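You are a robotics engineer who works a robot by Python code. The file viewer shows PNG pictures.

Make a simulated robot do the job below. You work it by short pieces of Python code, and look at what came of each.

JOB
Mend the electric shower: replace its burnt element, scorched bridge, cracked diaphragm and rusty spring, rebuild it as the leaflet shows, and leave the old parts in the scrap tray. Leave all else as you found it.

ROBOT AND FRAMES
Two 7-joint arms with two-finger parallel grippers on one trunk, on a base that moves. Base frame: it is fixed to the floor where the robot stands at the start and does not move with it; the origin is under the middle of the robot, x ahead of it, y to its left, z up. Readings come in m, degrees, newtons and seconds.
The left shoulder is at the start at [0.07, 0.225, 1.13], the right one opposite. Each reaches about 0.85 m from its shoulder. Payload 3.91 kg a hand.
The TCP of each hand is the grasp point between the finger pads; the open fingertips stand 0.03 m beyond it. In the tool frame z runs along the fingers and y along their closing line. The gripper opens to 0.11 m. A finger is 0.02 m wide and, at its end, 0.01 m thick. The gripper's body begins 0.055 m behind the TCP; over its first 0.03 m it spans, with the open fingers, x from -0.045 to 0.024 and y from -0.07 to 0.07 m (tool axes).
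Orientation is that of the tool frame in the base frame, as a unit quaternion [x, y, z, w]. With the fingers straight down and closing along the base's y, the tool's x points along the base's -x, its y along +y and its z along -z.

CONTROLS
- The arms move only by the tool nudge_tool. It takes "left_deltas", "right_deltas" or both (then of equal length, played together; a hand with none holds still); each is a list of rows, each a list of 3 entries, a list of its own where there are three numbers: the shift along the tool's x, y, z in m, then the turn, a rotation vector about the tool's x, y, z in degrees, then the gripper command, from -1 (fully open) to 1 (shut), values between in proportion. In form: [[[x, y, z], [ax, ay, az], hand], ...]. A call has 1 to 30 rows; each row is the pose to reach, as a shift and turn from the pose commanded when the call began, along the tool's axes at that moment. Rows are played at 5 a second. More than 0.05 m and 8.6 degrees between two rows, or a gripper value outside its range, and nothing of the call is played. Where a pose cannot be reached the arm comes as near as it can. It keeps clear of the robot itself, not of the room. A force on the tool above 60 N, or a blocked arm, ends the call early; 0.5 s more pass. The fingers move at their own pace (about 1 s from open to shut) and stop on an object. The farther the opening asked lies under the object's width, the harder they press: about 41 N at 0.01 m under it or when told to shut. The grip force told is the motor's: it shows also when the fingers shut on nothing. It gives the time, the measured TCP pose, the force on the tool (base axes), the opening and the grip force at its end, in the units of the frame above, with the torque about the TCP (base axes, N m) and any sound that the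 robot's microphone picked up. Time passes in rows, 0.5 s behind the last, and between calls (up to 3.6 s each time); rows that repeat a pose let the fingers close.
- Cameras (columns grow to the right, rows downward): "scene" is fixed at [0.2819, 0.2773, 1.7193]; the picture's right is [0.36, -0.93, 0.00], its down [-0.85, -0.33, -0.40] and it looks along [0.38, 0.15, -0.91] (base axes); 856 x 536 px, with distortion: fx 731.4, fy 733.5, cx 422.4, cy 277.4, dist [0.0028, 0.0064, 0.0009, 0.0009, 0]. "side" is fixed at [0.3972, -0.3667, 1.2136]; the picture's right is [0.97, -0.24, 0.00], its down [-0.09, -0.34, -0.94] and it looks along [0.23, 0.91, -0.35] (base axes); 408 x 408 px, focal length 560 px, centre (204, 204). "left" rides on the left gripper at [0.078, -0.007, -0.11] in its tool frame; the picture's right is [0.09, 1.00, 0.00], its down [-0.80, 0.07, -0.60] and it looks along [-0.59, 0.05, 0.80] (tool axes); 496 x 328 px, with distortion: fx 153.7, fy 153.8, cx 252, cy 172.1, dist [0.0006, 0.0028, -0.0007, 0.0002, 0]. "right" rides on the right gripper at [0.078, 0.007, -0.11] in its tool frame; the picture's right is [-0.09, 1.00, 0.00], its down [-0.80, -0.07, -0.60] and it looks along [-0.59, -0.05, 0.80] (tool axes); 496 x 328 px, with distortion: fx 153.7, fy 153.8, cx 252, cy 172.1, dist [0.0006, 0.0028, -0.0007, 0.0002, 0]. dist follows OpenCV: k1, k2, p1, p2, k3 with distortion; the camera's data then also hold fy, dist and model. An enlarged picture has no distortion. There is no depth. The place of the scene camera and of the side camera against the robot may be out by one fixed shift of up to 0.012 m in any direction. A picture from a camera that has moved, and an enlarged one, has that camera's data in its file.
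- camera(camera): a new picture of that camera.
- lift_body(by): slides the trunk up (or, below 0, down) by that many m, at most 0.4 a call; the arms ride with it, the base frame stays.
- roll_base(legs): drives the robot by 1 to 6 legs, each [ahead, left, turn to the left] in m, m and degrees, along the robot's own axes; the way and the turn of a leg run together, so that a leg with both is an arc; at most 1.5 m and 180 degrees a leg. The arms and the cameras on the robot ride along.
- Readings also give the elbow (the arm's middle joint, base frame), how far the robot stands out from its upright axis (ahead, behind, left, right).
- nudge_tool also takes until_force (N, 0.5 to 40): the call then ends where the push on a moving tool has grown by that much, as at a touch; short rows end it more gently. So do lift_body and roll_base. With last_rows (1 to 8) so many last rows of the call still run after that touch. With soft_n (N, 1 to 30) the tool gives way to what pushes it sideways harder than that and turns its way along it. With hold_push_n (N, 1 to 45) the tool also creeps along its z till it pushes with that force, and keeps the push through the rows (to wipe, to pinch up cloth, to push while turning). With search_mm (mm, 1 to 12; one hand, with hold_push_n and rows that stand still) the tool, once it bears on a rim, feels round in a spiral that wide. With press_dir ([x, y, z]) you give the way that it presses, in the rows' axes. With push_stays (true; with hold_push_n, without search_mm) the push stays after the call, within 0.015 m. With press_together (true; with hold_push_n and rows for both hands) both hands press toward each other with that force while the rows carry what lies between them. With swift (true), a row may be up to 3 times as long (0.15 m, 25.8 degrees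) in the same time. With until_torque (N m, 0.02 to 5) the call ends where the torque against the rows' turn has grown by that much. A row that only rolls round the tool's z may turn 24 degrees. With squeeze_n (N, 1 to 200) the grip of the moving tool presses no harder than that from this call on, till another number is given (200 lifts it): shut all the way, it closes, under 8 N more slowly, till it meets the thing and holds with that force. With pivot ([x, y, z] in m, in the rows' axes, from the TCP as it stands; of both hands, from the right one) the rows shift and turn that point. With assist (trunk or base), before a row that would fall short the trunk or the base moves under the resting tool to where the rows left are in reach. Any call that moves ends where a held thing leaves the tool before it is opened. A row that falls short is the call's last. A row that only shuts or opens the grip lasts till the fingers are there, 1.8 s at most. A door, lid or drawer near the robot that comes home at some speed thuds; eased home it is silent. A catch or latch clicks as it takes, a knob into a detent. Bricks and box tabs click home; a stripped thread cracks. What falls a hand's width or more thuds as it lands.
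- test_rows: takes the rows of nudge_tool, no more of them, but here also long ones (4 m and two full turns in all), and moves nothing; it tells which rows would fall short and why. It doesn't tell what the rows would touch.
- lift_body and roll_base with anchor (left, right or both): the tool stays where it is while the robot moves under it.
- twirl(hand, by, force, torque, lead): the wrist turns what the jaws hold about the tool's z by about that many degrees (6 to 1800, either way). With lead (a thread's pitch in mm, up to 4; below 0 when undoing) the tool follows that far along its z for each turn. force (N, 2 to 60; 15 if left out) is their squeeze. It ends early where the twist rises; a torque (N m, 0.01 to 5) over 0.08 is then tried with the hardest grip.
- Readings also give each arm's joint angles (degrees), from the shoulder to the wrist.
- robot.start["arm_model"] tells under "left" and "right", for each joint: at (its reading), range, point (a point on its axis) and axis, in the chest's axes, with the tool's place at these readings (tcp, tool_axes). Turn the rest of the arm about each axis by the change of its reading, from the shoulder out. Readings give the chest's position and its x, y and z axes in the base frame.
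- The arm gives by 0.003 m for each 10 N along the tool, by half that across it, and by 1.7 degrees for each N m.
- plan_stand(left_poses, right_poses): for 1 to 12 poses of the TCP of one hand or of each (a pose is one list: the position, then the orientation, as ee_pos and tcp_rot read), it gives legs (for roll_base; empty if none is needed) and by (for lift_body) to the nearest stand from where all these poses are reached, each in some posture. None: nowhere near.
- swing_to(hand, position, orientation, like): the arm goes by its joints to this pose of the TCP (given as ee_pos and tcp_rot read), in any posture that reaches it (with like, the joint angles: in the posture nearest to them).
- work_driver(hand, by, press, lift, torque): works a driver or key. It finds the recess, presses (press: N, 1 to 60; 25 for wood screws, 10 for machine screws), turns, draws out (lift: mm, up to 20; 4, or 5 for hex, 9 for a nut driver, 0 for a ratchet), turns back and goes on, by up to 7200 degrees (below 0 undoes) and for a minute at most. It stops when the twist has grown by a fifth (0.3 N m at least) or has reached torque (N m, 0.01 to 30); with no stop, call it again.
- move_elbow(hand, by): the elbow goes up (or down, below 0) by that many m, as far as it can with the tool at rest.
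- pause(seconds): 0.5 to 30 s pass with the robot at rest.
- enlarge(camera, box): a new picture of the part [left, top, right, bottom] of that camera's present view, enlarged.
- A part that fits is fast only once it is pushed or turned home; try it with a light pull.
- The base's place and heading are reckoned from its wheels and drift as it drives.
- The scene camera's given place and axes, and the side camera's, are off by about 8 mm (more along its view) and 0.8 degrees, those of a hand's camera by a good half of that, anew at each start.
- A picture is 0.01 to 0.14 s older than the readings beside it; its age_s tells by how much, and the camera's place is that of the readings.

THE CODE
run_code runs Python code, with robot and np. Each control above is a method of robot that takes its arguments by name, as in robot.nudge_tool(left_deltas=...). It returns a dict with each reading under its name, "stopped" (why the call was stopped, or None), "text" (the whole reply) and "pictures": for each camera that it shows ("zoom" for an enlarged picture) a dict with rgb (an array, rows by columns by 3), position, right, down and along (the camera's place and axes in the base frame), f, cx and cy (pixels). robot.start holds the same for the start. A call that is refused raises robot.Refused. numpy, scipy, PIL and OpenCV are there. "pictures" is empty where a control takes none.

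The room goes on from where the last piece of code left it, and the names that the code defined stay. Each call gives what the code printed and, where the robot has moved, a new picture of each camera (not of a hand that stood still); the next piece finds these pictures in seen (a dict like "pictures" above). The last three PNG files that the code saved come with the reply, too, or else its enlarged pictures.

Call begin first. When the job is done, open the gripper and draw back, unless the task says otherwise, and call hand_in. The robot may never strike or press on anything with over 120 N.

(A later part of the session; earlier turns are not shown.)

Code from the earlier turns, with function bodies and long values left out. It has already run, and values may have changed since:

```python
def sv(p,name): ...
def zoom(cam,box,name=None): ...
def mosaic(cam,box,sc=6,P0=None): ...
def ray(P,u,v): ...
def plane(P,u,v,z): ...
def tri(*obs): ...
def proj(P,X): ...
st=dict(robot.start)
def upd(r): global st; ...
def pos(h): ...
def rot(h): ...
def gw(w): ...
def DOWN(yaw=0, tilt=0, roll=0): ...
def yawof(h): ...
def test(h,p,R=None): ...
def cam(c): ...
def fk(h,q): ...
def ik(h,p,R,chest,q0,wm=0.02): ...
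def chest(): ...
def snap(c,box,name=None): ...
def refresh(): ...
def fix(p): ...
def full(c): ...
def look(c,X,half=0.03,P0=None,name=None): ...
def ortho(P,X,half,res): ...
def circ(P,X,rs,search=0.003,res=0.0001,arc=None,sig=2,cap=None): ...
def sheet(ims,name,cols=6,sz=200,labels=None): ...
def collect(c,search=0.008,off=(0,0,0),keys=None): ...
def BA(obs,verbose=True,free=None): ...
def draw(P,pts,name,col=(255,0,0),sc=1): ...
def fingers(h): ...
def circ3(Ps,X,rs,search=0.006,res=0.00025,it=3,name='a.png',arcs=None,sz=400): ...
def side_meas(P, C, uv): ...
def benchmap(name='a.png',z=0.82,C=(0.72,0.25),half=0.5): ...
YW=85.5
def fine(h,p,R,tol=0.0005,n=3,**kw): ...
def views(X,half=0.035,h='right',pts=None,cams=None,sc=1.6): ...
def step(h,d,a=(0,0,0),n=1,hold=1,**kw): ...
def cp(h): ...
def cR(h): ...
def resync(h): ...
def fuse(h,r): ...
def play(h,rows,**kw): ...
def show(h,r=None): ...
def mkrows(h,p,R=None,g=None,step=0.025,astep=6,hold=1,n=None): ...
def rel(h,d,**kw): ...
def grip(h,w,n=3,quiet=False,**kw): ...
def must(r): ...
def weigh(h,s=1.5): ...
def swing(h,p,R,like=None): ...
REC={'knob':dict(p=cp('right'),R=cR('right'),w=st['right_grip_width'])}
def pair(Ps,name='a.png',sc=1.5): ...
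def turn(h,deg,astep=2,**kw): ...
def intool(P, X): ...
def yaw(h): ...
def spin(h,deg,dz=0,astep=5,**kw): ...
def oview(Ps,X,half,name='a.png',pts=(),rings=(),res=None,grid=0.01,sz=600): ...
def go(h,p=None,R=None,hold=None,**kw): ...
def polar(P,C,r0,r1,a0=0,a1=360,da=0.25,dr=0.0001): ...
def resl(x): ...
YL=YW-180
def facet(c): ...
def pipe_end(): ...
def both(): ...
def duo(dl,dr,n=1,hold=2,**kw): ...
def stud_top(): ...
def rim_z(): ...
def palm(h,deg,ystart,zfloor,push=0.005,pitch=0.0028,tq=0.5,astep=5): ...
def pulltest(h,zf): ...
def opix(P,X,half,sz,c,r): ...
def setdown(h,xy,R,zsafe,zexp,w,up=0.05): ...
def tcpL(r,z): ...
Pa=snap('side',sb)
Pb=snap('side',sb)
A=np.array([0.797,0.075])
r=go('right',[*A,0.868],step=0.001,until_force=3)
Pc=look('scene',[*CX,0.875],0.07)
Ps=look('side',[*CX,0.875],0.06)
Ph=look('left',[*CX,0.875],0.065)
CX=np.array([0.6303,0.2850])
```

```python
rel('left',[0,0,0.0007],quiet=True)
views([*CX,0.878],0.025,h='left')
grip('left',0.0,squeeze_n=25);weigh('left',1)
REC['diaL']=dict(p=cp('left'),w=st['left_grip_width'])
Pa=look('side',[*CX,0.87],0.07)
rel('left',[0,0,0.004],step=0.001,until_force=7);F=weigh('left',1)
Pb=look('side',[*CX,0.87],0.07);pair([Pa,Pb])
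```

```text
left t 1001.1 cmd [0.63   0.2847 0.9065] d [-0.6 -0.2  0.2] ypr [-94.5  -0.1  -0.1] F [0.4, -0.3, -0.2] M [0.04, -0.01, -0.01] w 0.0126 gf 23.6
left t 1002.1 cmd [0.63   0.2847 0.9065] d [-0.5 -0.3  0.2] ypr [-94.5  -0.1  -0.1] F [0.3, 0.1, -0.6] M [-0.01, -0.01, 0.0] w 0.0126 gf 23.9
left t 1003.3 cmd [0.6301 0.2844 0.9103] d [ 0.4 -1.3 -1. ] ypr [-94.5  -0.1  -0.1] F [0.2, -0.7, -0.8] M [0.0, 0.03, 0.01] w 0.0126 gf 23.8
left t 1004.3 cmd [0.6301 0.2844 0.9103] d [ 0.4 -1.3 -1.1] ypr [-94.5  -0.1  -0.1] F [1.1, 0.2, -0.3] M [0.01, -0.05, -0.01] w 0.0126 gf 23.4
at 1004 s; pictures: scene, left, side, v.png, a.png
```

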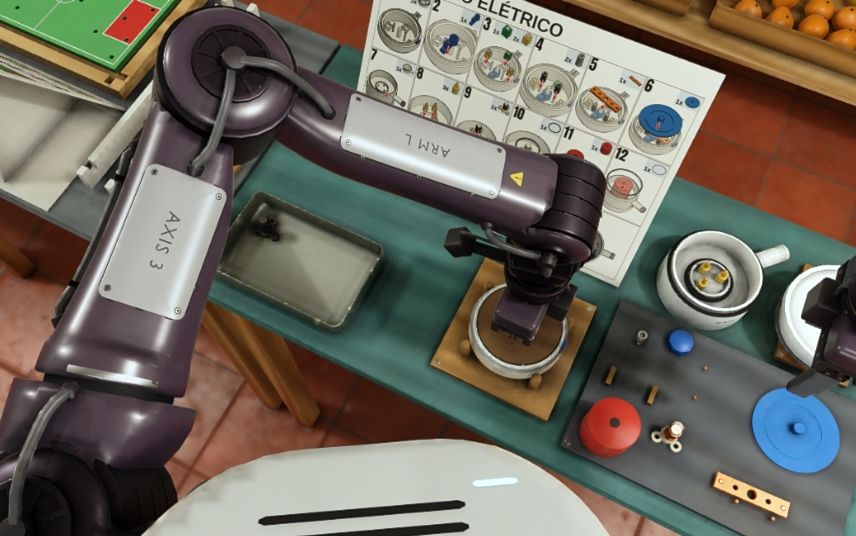

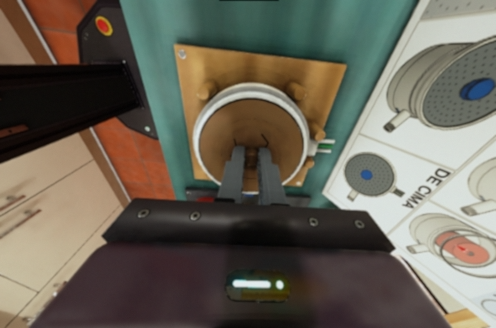

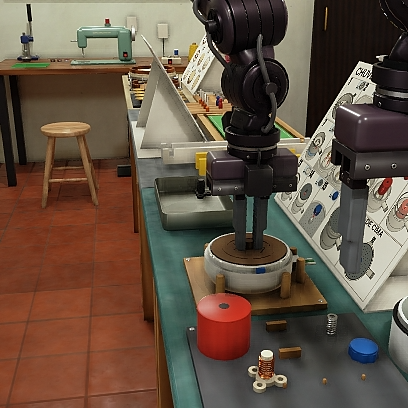

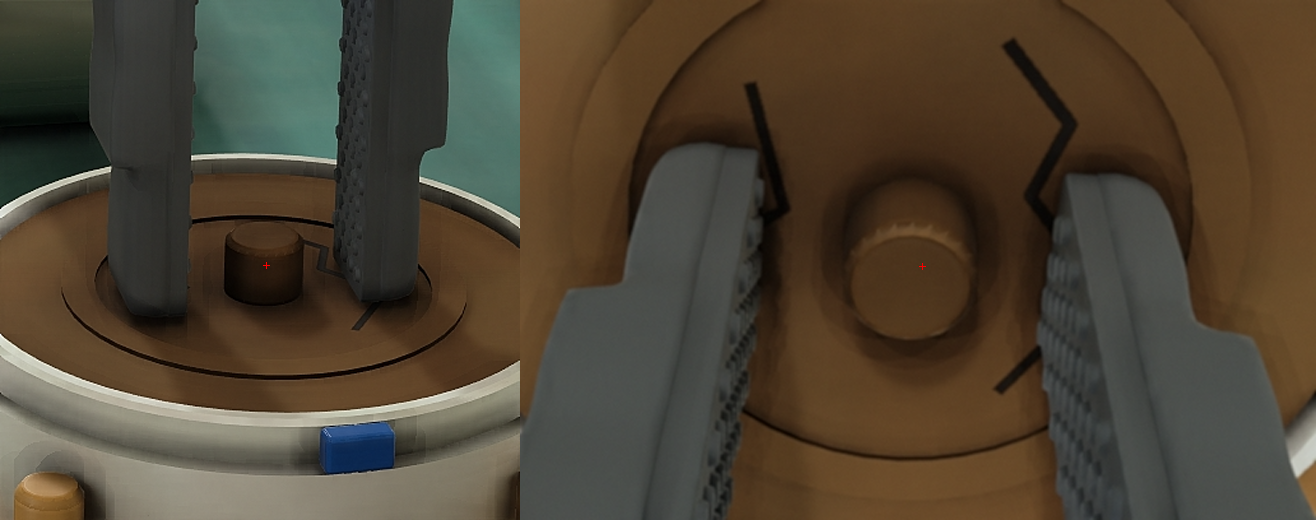

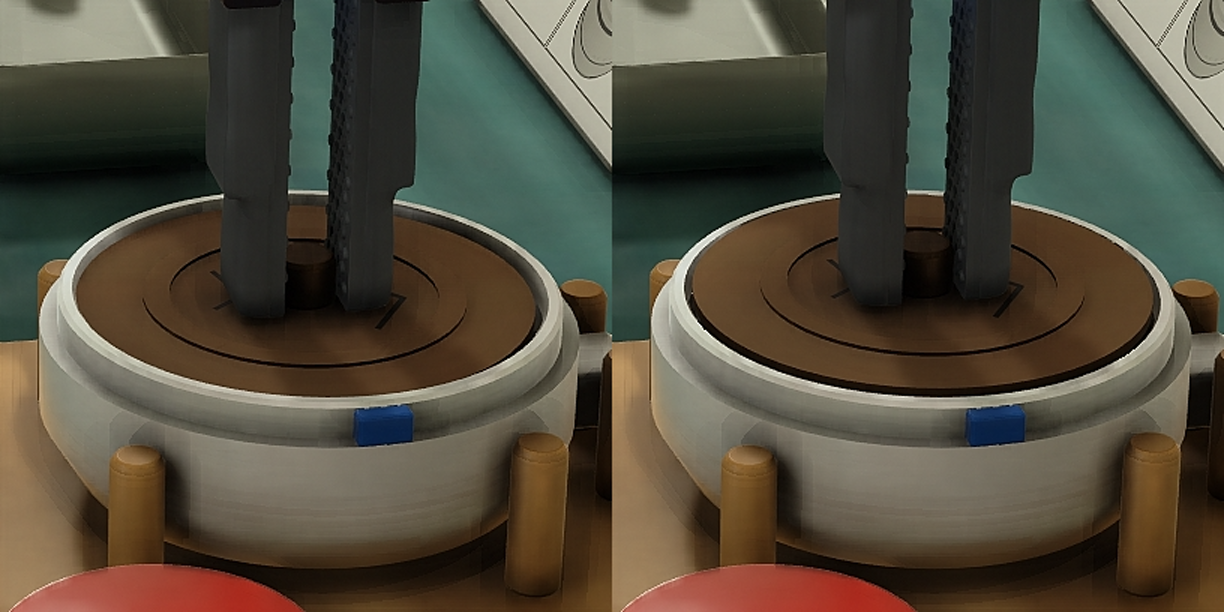

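```python
must(rel('left',[0,0,0.05],step=0.004,until_force=4))
setdown('left',[0.619,0.551],DOWN(YL),0.96,0.857,0.028,up=0.1)
Pc=look('scene',[*CX,0.855],0.06);Ps=look('side',[*CX,0.865],0.055)
must(go('left',[0.63,0.235,0.965],DOWN(YL),w=0.04,quiet=True))
Ph=look('left',[*CX,0.86],0.058)
oview([Ph,Pc],[*CX,0.862],0.06,sz=720);pair([Ps],'b.png',2.2)
```

```text
left t 1007.7 cmd [0.6304 0.2842 0.9605] d [ 1.2 -0.9  0.8] ypr [-94.5  -0.1  -0.1] F [-0.1, -0.5, -0.6] M [0.02, 0.02, 0.03] w 0.0126 gf 23.7
left t 1019.7 cmd [0.6189 0.5511 0.8579] d [ 0.3  0.7 -0. ] ypr [-94.5  -0.2   0.3] F [-0.4, 0.0, -0.1] M [0.0, 0.03, 0.01] w 0.0126 gf 23.9
   > stopped in row 15 (left hand): the force on the tool changed by as much as was asked; the commanded pose now lies on the row's line, as far along as the tool got
left t 1021.1 cmd [0.619  0.5512 0.8575] d [0.2 0.3 0.1] ypr [-94.5   0.2  -0. ] F [-0.3, 0.8, 2.2] M [0.04, 0.06, -0.02] w 0.0126 gf 23.6
at 1030 s; pictures: scene, left, side, a.png, b.png
```

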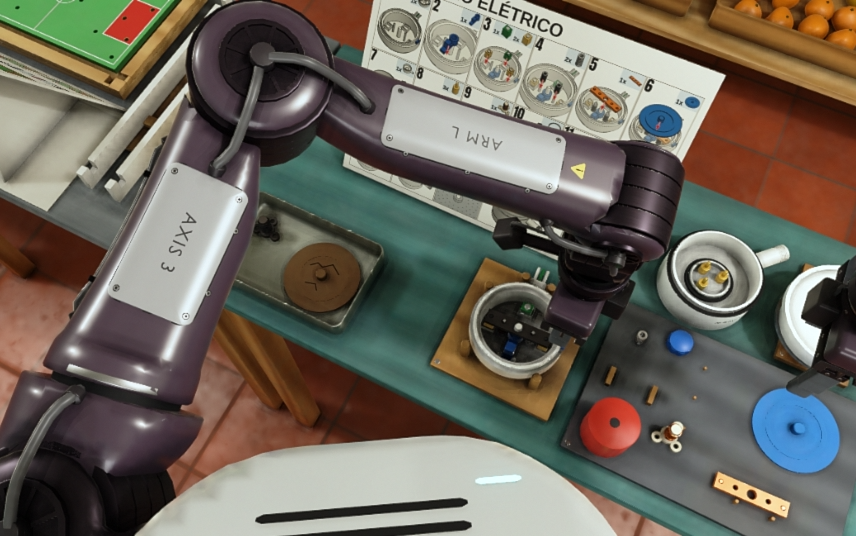

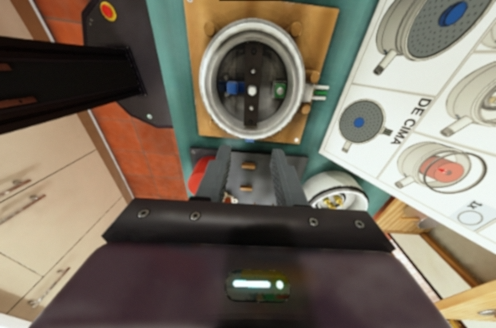

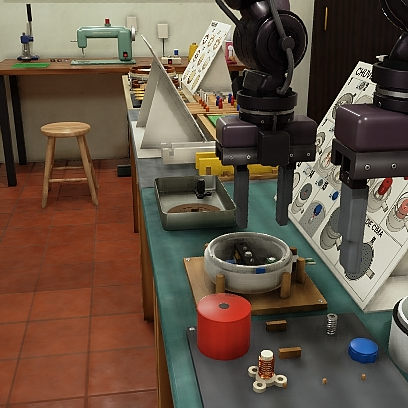

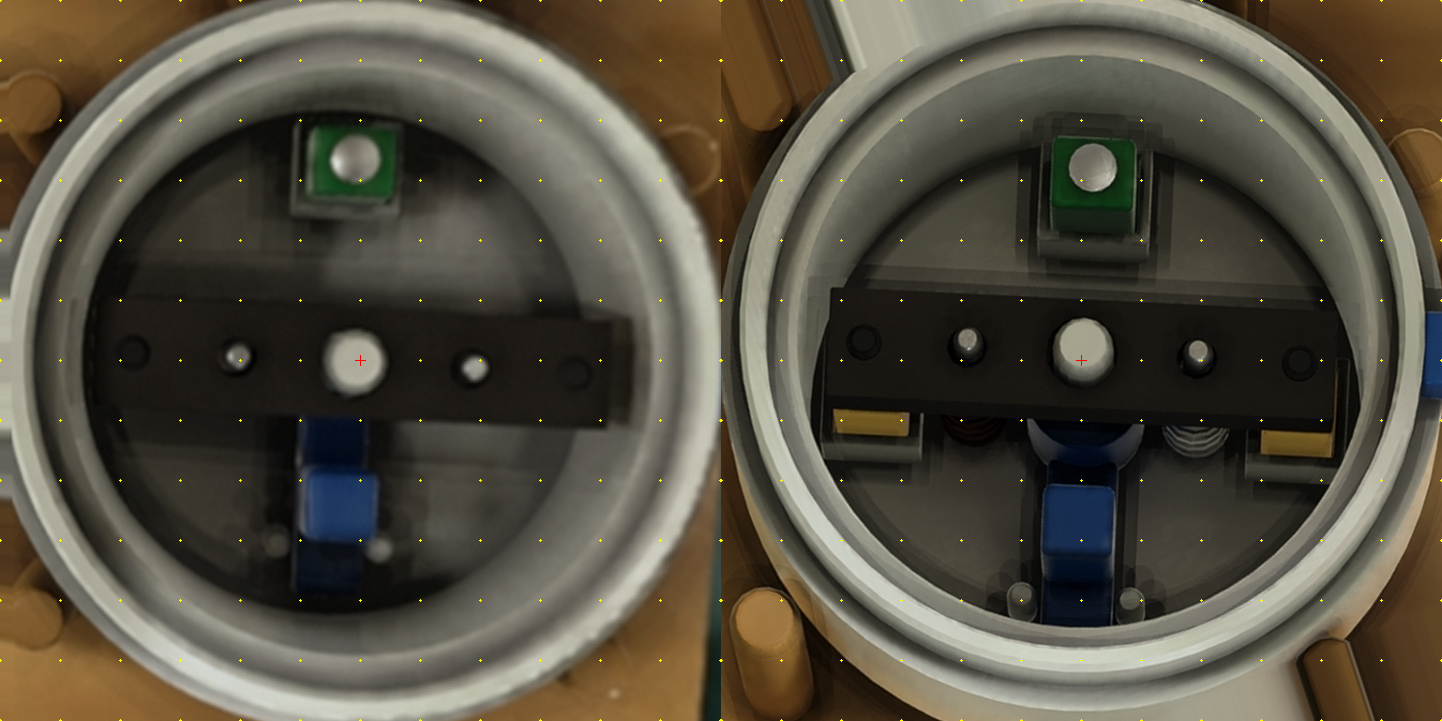

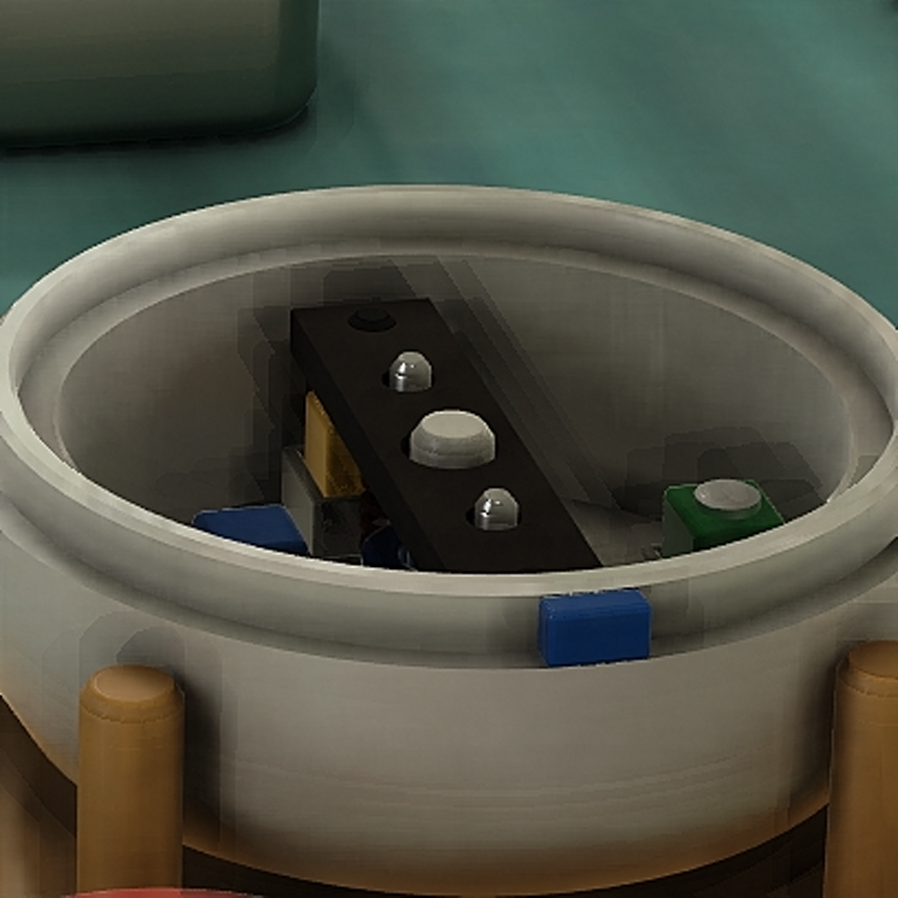

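```python
BR0=dict(Ph=Ph,Pc=Pc,Ps=Ps)
Xo=[*CX,0.862]
def t3(a,b,c=None,k=2.2):
    o=[(Ph,*opix(Ph,Xo,0.06,720,*a)),(Pc,*opix(Pc,Xo,0.06,720,b[0]-721,b[1]))]
    if c: o.append((Ps,c[0]/k,c[1]/k))
    X,e=tri(*o);return X,(e*1e3).round(1)
for n,v in dict(post=[(356,362),(1083,346),(452,423)],pinL=[(237,356),(967,339),(410,356)],pinR=[(475,368),(1198,349),(496,492)],green=[(355,158),(1093,167),(728,493)],
  sel=[(341,504),(1079,517),None],cornerBL=[(100,292),(831,288),(430,298)],rivL=[(132,352),(863,341),(372,316)],rivR=[(577,373),(1299,362),None]).items(): print(n,*t3(*v))
Xpost=circ3([Ph,Pc,Ps],[0.6302,0.2848,0.868],[0.0038,0.004,0.0042],search=0.003,res=0.0001,name='b.png',sz=300)
```

```text
post [0.63   0.2856 0.8683] [1.  1.  0.2]
pinL [0.6311 0.3048 0.8683] [1.1 1.1 0.1]
pinR [0.6292 0.2665 0.8686] [1.  1.  0.2]
green [0.6651 0.284  0.8559] [0.9 0.9 0.1]
sel [0.606  0.2864 0.8562] [1. 1.]
cornerBL [0.6413 0.3273 0.8649] [0.8 0.9 0.1]
rivL [0.6317 0.322  0.866 ] [0.9 0.9 0.1]
rivR [0.6285 0.2492 0.8647] [0.6 0.6]
[0.6302 0.2854 0.8685] [1.2 1.2 0.2] [(np.float64(0.004), np.float64(0.72)), (np.float64(0.0042), np.float64(0.96)), (np.float64(0.0038), np.float64(1.12))]
at 1030 s; pictures: b.png
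```

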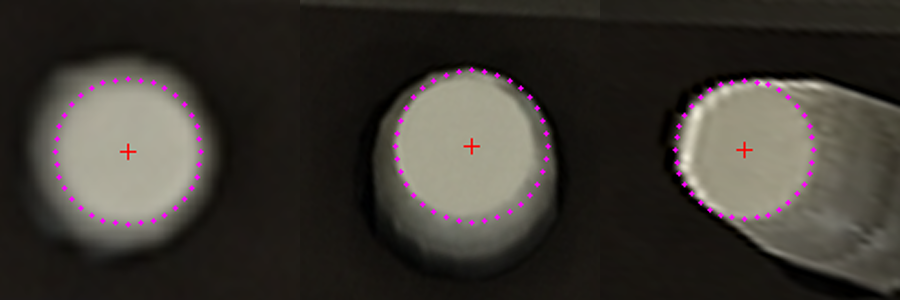

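```python
CX=np.array([0.6302,0.2847]);RB=DOWN(-92.8)
must(go('left',[*CX,0.93],RB,w=0.03,step=0.01))
r=go('left',[*CX,0.8905],RB,step=0.002,until_force=3)
views([*CX,0.863],0.03,h='left')
```

```text
left t 1032.0 cmd [0.63   0.285  0.9302] d [-0.6  0.9  0.6] ypr [-93.   -0.2   0. ] F [0.5, 0.1, -0.1] M [0.03, -0.02, 0.01] w 0.0303 gf 0.1
left t 1036.4 cmd [0.6301 0.2848 0.8902] d [-0.2  0.4 -1. ] ypr [-93.   -0.2   0. ] F [-0.4, -0.5, 0.4] M [-0.01, -0.04, 0.01] w 0.0303 gf 0.2
at 1036 s; pictures: scene, left, side, v.png
```

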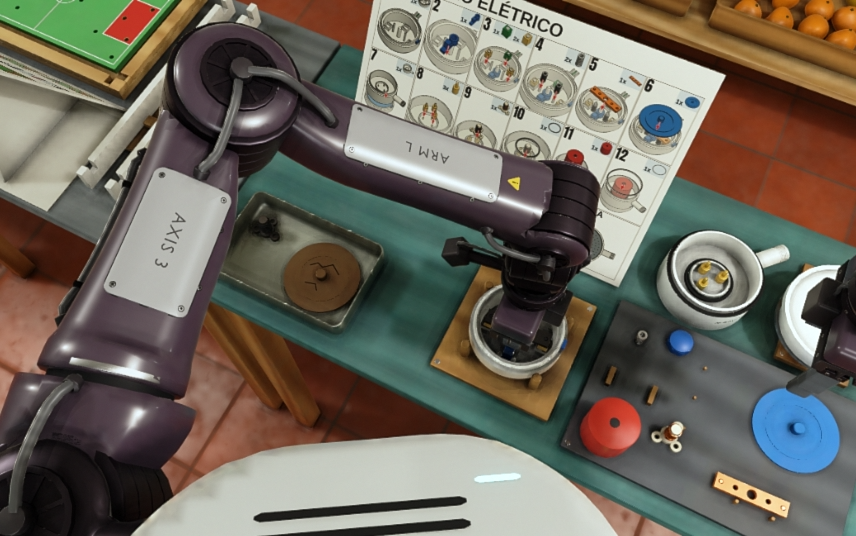

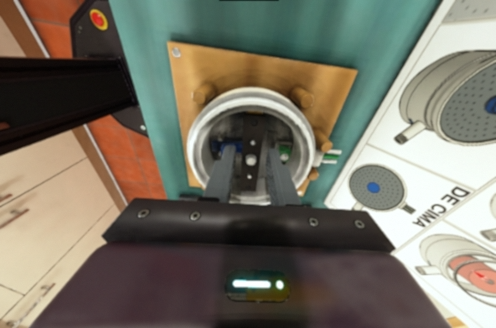

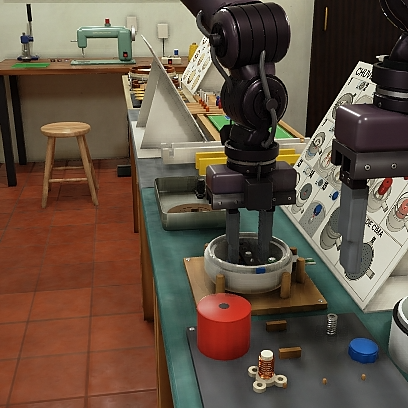

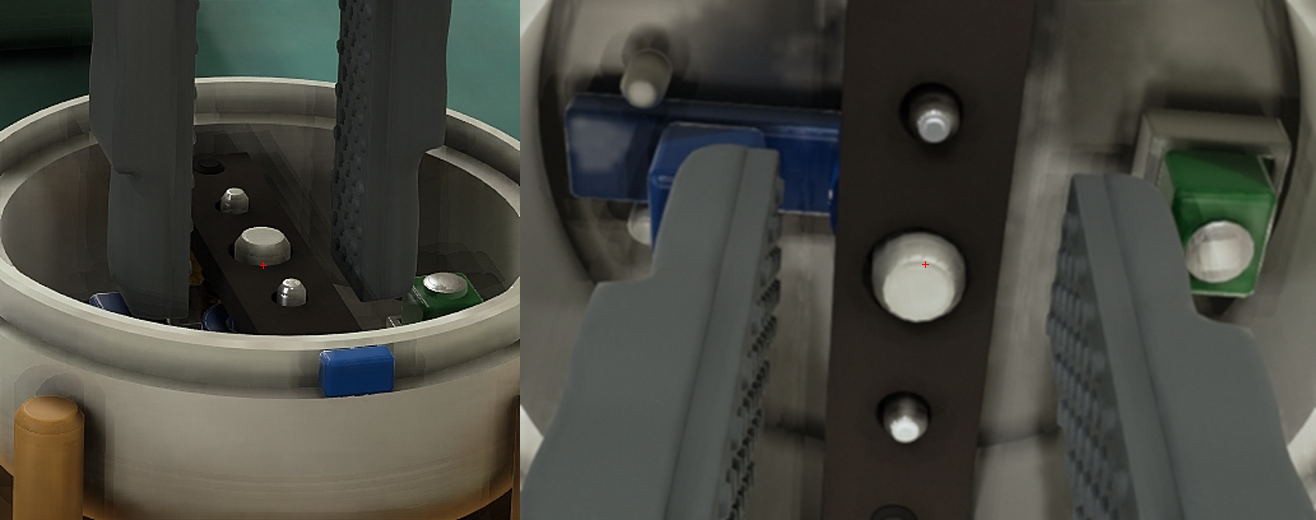

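```python
grip('left',0.0,squeeze_n=25);weigh('left',1)
REC['brL']=dict(p=cp('left'),w=st['left_grip_width'])
Pa=look('side',[*CX,0.87],0.05)
rel('left',[0,0,0.004],step=0.001,until_force=5);F=weigh('left',1)
if F[2]>-1.5:
    must(rel('left',[0,0,0.012],step=0.001,until_force=3));must(rel('left',[0,0,0.02],step=0.004,until_force=3))
Pb=look('side',[*CX,0.87],0.05);pair([Pa,Pb])
```

```text
left t 1038.0 cmd [0.6303 0.2847 0.8904] d [ 0.4 -0.3  0.6] ypr [-92.9   0.2   0.2] F [0.7, 0.9, 1.7] M [0.04, -0.05, 0.04] w 0.0172 gf 21.7
left t 1039.0 cmd [0.6303 0.2847 0.8904] d [ 0.4 -0.4  0.5] ypr [-92.9   0.2   0.2] F [1.1, 0.9, 2.6] M [0.02, 0.0, 0.0] w 0.0172 gf 21.7
left t 1040.2 cmd [0.6303 0.2849 0.8946] d [0.3 0.7 0.6] ypr [-92.9   0.    0. ] F [0.5, 0.2, 0.2] M [-0.01, -0.01, 0.0] w 0.0172 gf 21.4
left t 1041.2 cmd [0.6303 0.2849 0.8946] d [0.2 0.9 0.5] ypr [-92.9   0.1   0.1] F [-0.5, -0.1, -0.2] M [-0.05, -0.02, 0.01] w 0.0172 gf 21.2
left t 1044.0 cmd [0.6302 0.2847 0.9063] d [-0.3 -0.6 -0.8] ypr [-92.9   0.1   0.1] F [0.8, -0.1, -0.6] M [0.02, -0.02, 0.03] w 0.0172 gf 22.2
left t 1045.4 cmd [0.6302 0.2849 0.9263] d [-0.   0.9 -0. ] ypr [-92.8   0.1   0.1] F [-0.6, 0.2, -0.2] M [-0.01, -0.02, 0.01] w 0.0172 gf 22.0
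at 1045 s; pictures: scene, left, side, a.png
```

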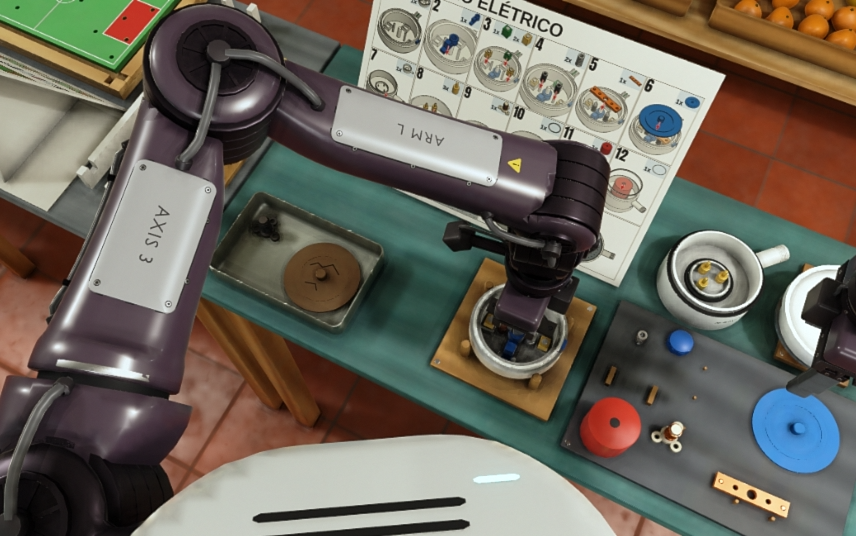

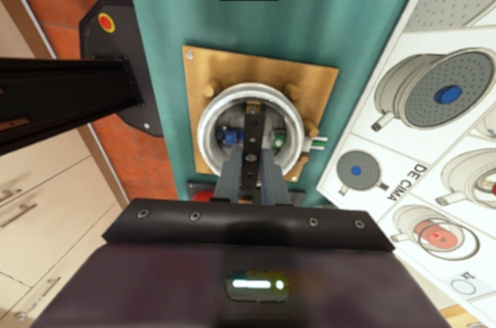

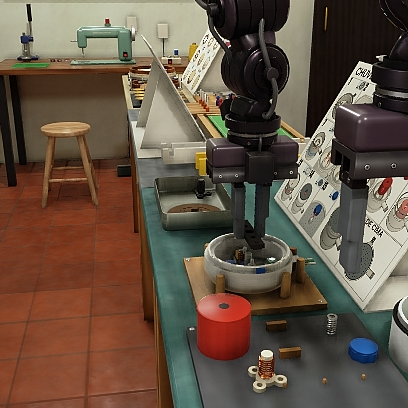

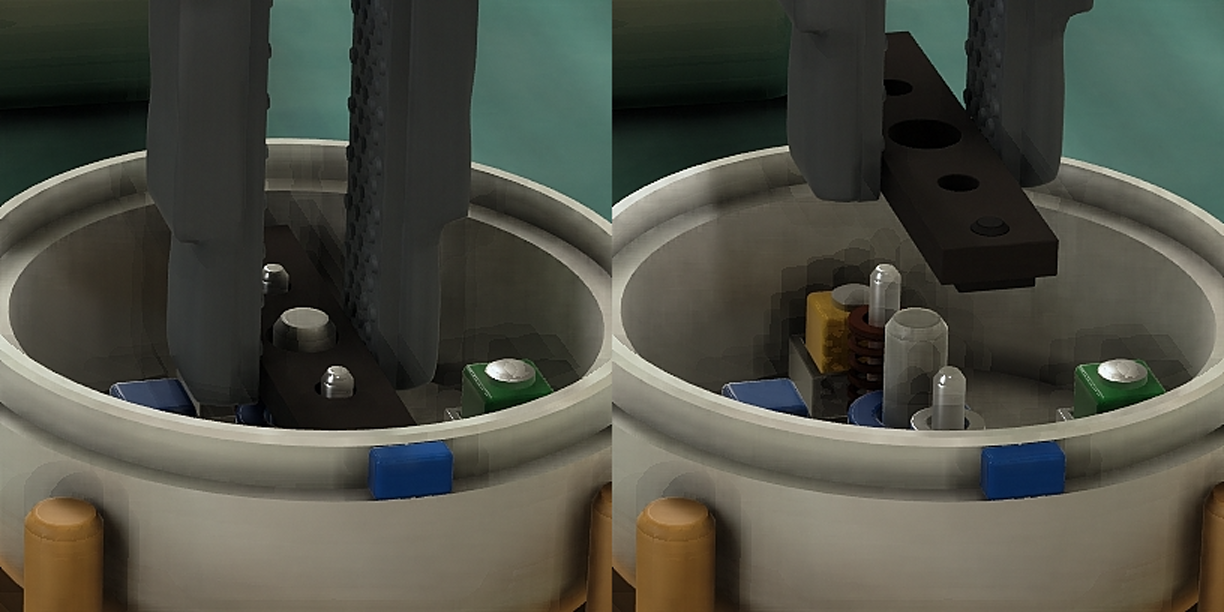

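```python
must(rel('left',[0,0,0.04],quiet=True))
must(go('left',[0.62,0.55,0.97],DOWN(YL),quiet=True))
Pt=look('left',[0.625,0.62,0.822],0.08)
Pc=look('scene',[*CX,0.85],0.05,name='b.png')
oview([Pt],[0.62,0.62,0.822],0.085,sz=850)
```

```text
at 1051 s; pictures: scene, left, side, b.png, a.png
```

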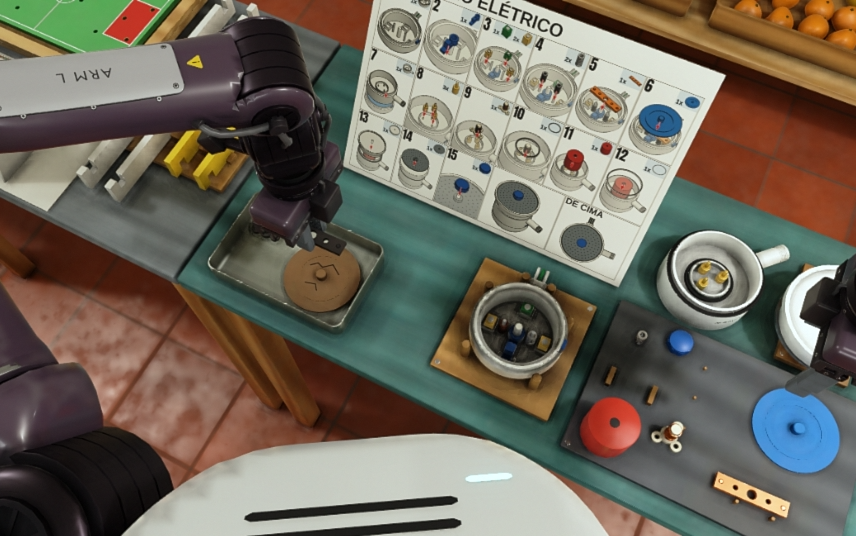

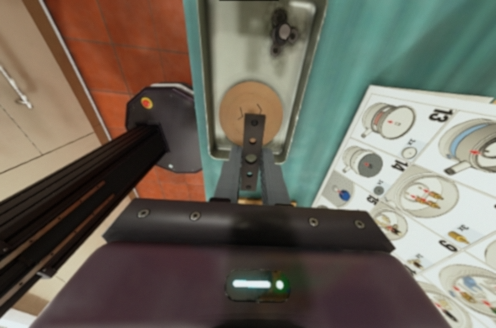

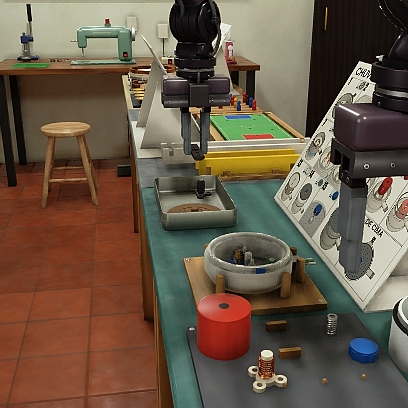

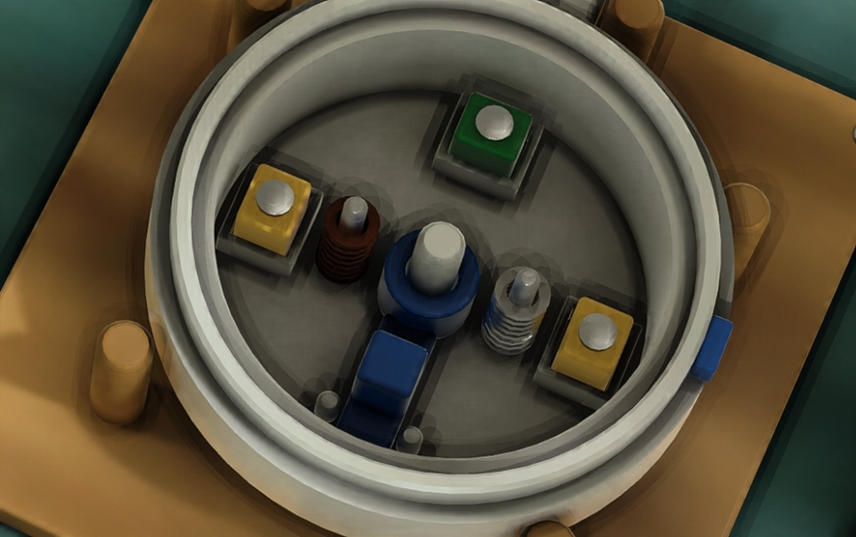

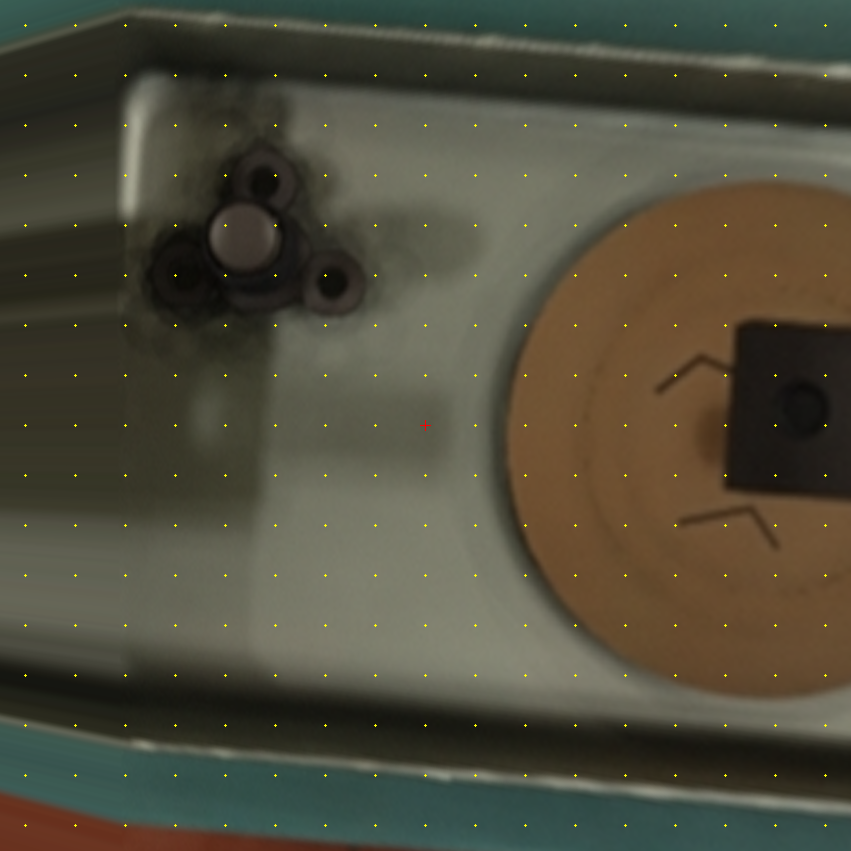

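```python
must(go('left',[0.615,0.60,0.96],DOWN(-8),astep=7,quiet=True))
setdown('left',[0.615,0.623],DOWN(-8),0.94,0.855,0.025,up=0.1)
must(go('left',[0.62,0.5,0.97],DOWN(YL),astep=7,quiet=True))
Pc=look('scene',[*CX,0.85],0.05);Ps=look('side',[*CX,0.86],0.04);Pt=look('scene',[0.62,0.6,0.83],0.1,name='b.png')
must(go('left',[0.631,0.25,0.955],DOWN(YL),w=0.024,quiet=True))
Ph=look('left',[*CX,0.855],0.05)
oview([Ph,Pc],[*CX,0.858],0.05,sz=720)
```

```text
left t 1061.8 cmd [0.6149 0.623  0.8559] d [ 0.4 -0.3  0. ] ypr [-8.  -0.  -0.2] F [0.7, 0.2, -0.9] M [0.03, 0.0, 0.01] w 0.0172 gf 21.5
   > stopped in row 14 (left hand): the force on the tool changed by as much as was asked; the commanded pose now lies on the row's line, as far along as the tool got
left t 1063.0 cmd [0.615  0.6231 0.8555] d [0.2 0.1 0.4] ypr [-8.  -0.  -0.2] F [0.5, -0.8, 2.4] M [0.01, 0.03, -0.03] w 0.0172 gf 21.8
at 1074 s; pictures: scene, left, side, b.png, a.png
```

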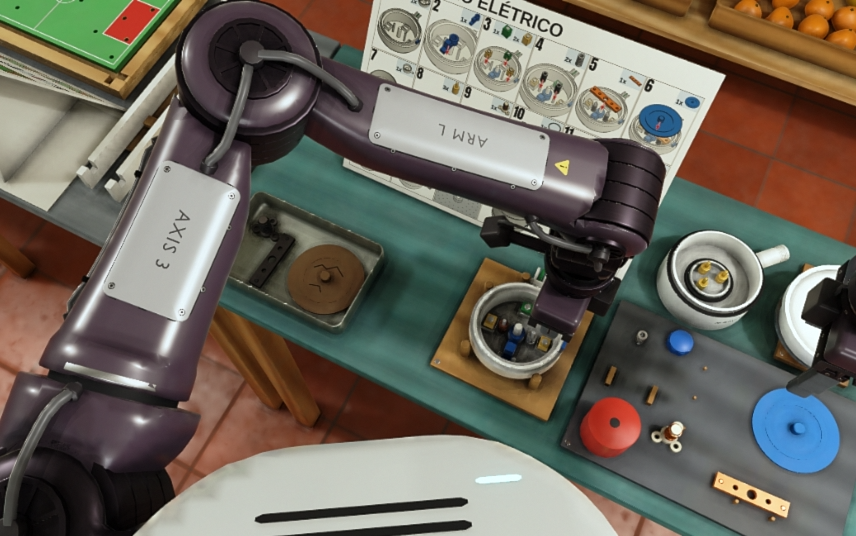

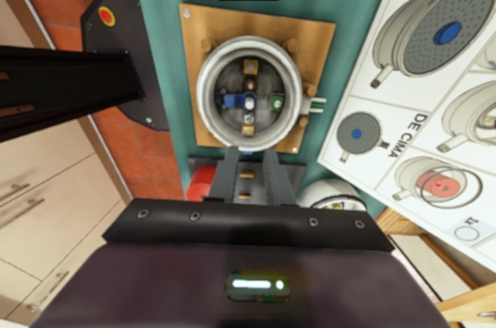

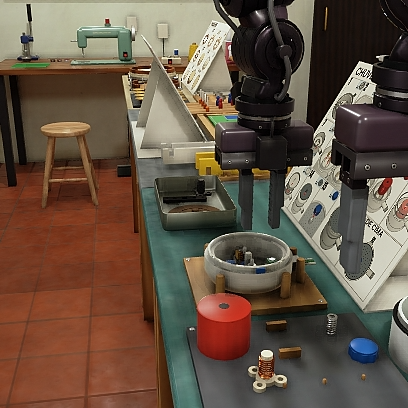

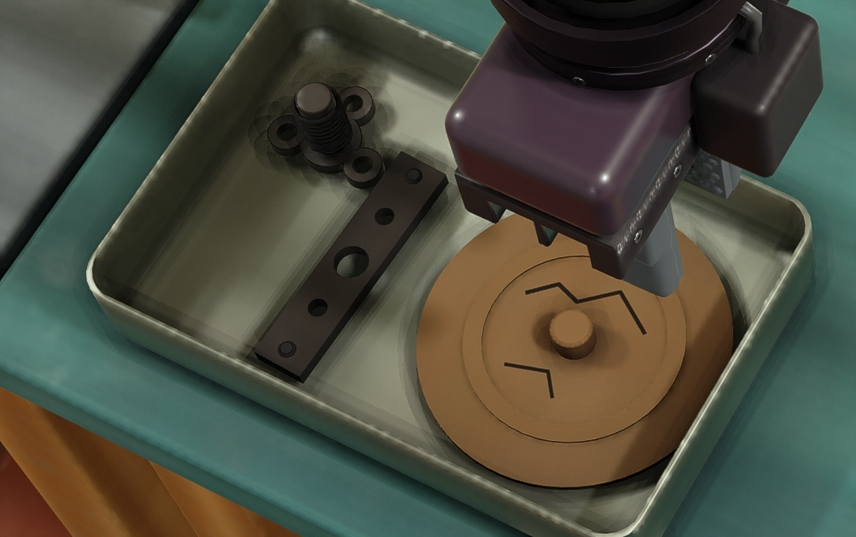

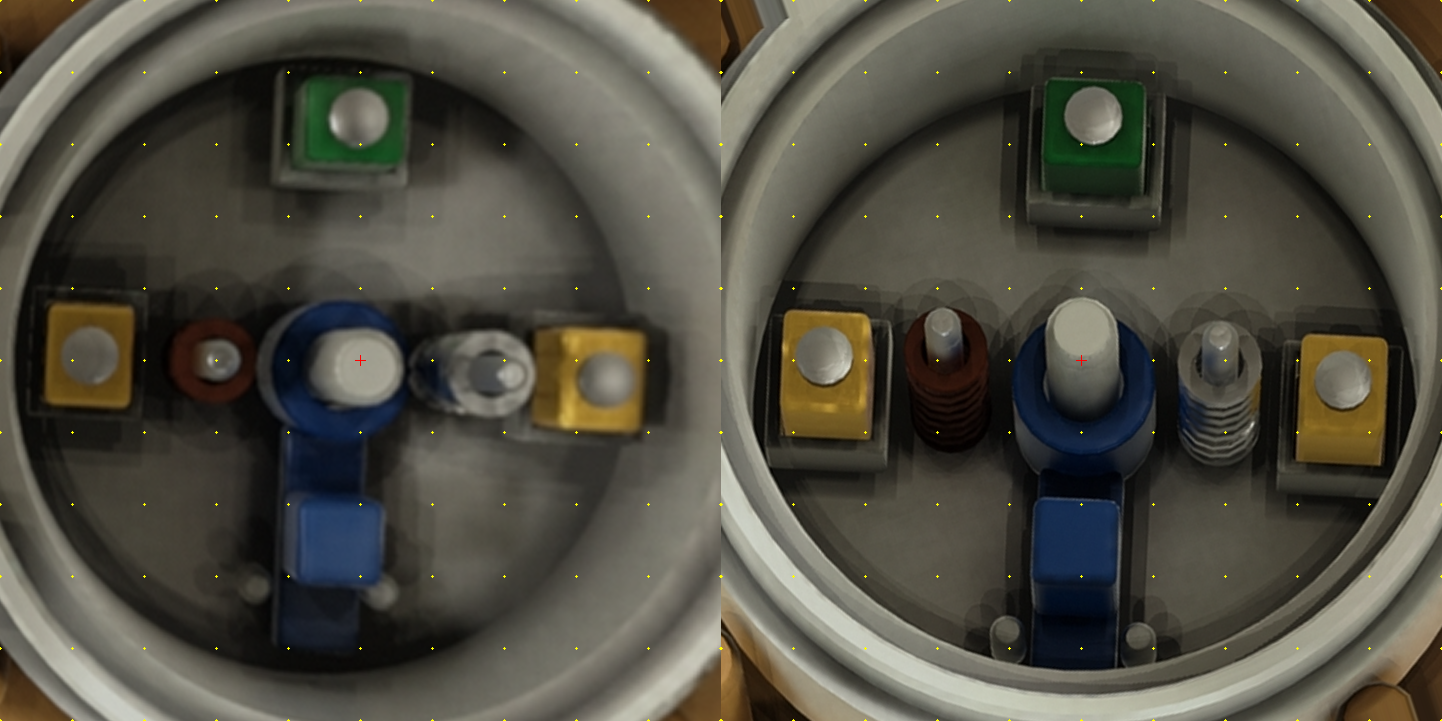

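```python
SP0=dict(Ph=Ph,Pc=Pc,Ps=Ps)
Xo=[*CX,0.858]
def t3(a,b):
    X,e=tri((Ph,*opix(Ph,Xo,0.05,720,*a)),(Pc,*opix(Pc,Xo,0.05,720,b[0]-721,b[1])));return X,(e*1e3).round(1)
for n,v in dict(post=[(368,364),(1083,326)],pinL=[(223,357),(941,319)],pinR=[(513,372),(1218,332)],sprL=[(213,360),(945,349)],yel=[(90,353),(824,353)],hub=[(341,369),(1084,385)]).items(): print(n,*t3(*v))
PL=np.array([0.6309,0.3032])
must(go('left',[*PL,0.92],RB,w=0.018,step=0.01))
r=go('left',[*PL,0.895],RB,step=0.003,until_force=3)
views([*PL,0.858],0.025,h='left',pts=[[*PL,0.858],[*PL,0.8685]])
```

```text
post [0.6302 0.285  0.8682] [1. 1.]
pinL [0.6309 0.3044 0.8692] [0.8 0.8]
pinR [0.6291 0.2663 0.8688] [0.8 0.8]
sprL [0.6306 0.3044 0.8599] [1. 1.]
yel [0.6314 0.3213 0.857 ] [0.9 0.9]
hub [0.6293 0.2851 0.8507] [0.8 0.8]
left t 1076.5 cmd [0.6308 0.3034 0.9196] d [-0.3  0.7 -1.4] ypr [-92.6   0.2  -0.1] F [0.8, 0.6, -1.1] M [0.0, -0.02, -0.04] w 0.0183 gf 0.1
left t 1078.7 cmd [0.6307 0.3033 0.895 ] d [-0.7  0.5  0. ] ypr [-92.6   0.2  -0.2] F [0.3, 0.8, 0.7] M [-0.02, 0.01, 0.02] w 0.0183 gf 0.0
at 1079 s; pictures: scene, left, side, v.png
```

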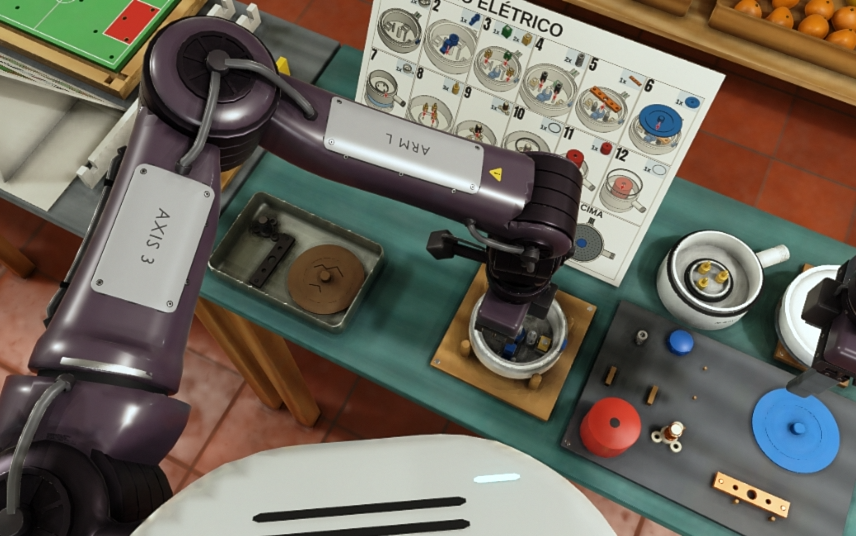

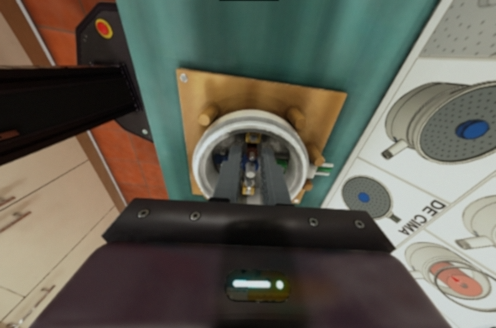

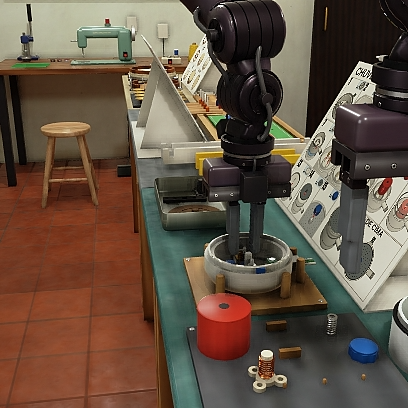

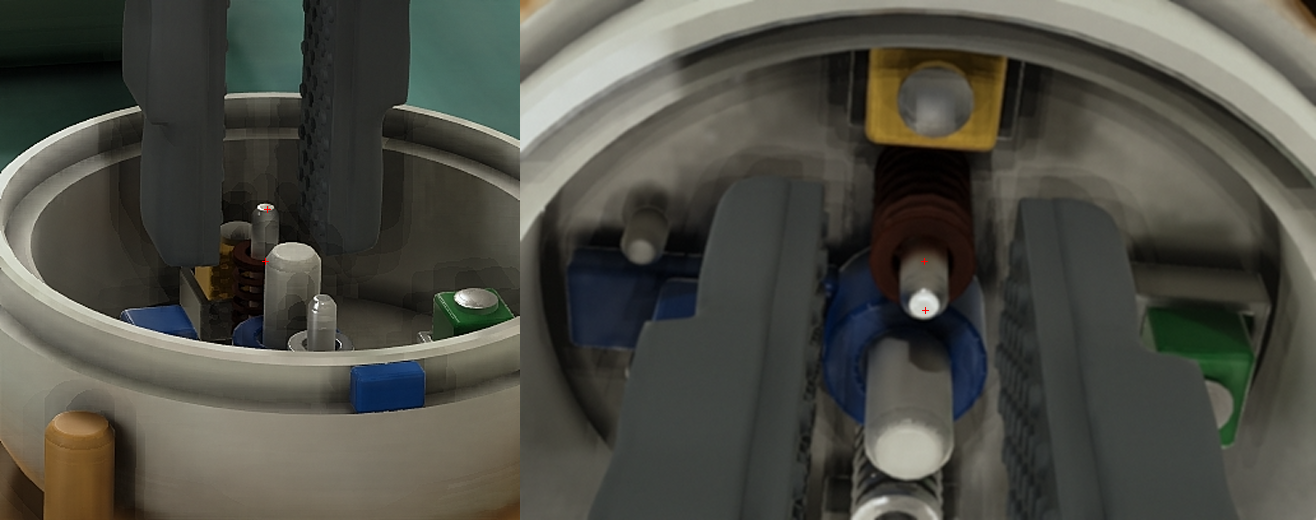

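```python
r=go('left',[0.6309,0.3036,0.884],RB,step=0.001,until_force=2.5)
grip('left',0.0,squeeze_n=15);weigh('left',1)
REC['spL']=dict(p=cp('left'),w=st['left_grip_width'])
views([*PL,0.858],0.025,h='left',pts=[[*PL,0.858]])
rel('left',[0,0,0.006],step=0.001,until_force=3);F=weigh('left',1)
P=look('side',[*PL,0.865],0.03);pair([P],sc=2)
```

```text
left t 1081.5 cmd [0.6309 0.3036 0.884 ] d [-0.2  0.2 -0.1] ypr [-92.8  -0.2   0. ] F [-0.6, 0.5, 0.2] M [0.0, 0.0, -0.04] w 0.0183 gf 0.1
left t 1083.1 cmd [0.6309 0.3036 0.884 ] d [ 0.   0.3 -0.2] ypr [-93.1   0.2  -0.2] F [0.6, 0.8, -0.5] M [-0.01, -0.02, -0.02] w 0.0103 gf 18.5
left t 1084.1 cmd [0.6309 0.3036 0.884 ] d [ 0.   0.3 -0.1] ypr [-93.1   0.2  -0.2] F [1.3, 0.2, 0.0] M [0.03, -0.03, 0.02] w 0.0103 gf 17.8
left t 1085.7 cmd [0.6308 0.3036 0.89  ] d [-0.4 -0.4  0.2] ypr [-93.1   0.2  -0.2] F [1.1, 1.0, 0.3] M [0.04, -0.04, 0.0] w 0.0103 gf 18.4
left t 1086.7 cmd [0.6308 0.3036 0.89  ] d [-0.4 -0.5  0.3] ypr [-93.1   0.2  -0.2] F [0.7, 1.3, -1.0] M [0.04, -0.07, 0.0] w 0.0103 gf 18.1
at 1087 s; pictures: scene, left, side, v.png, a.png
```

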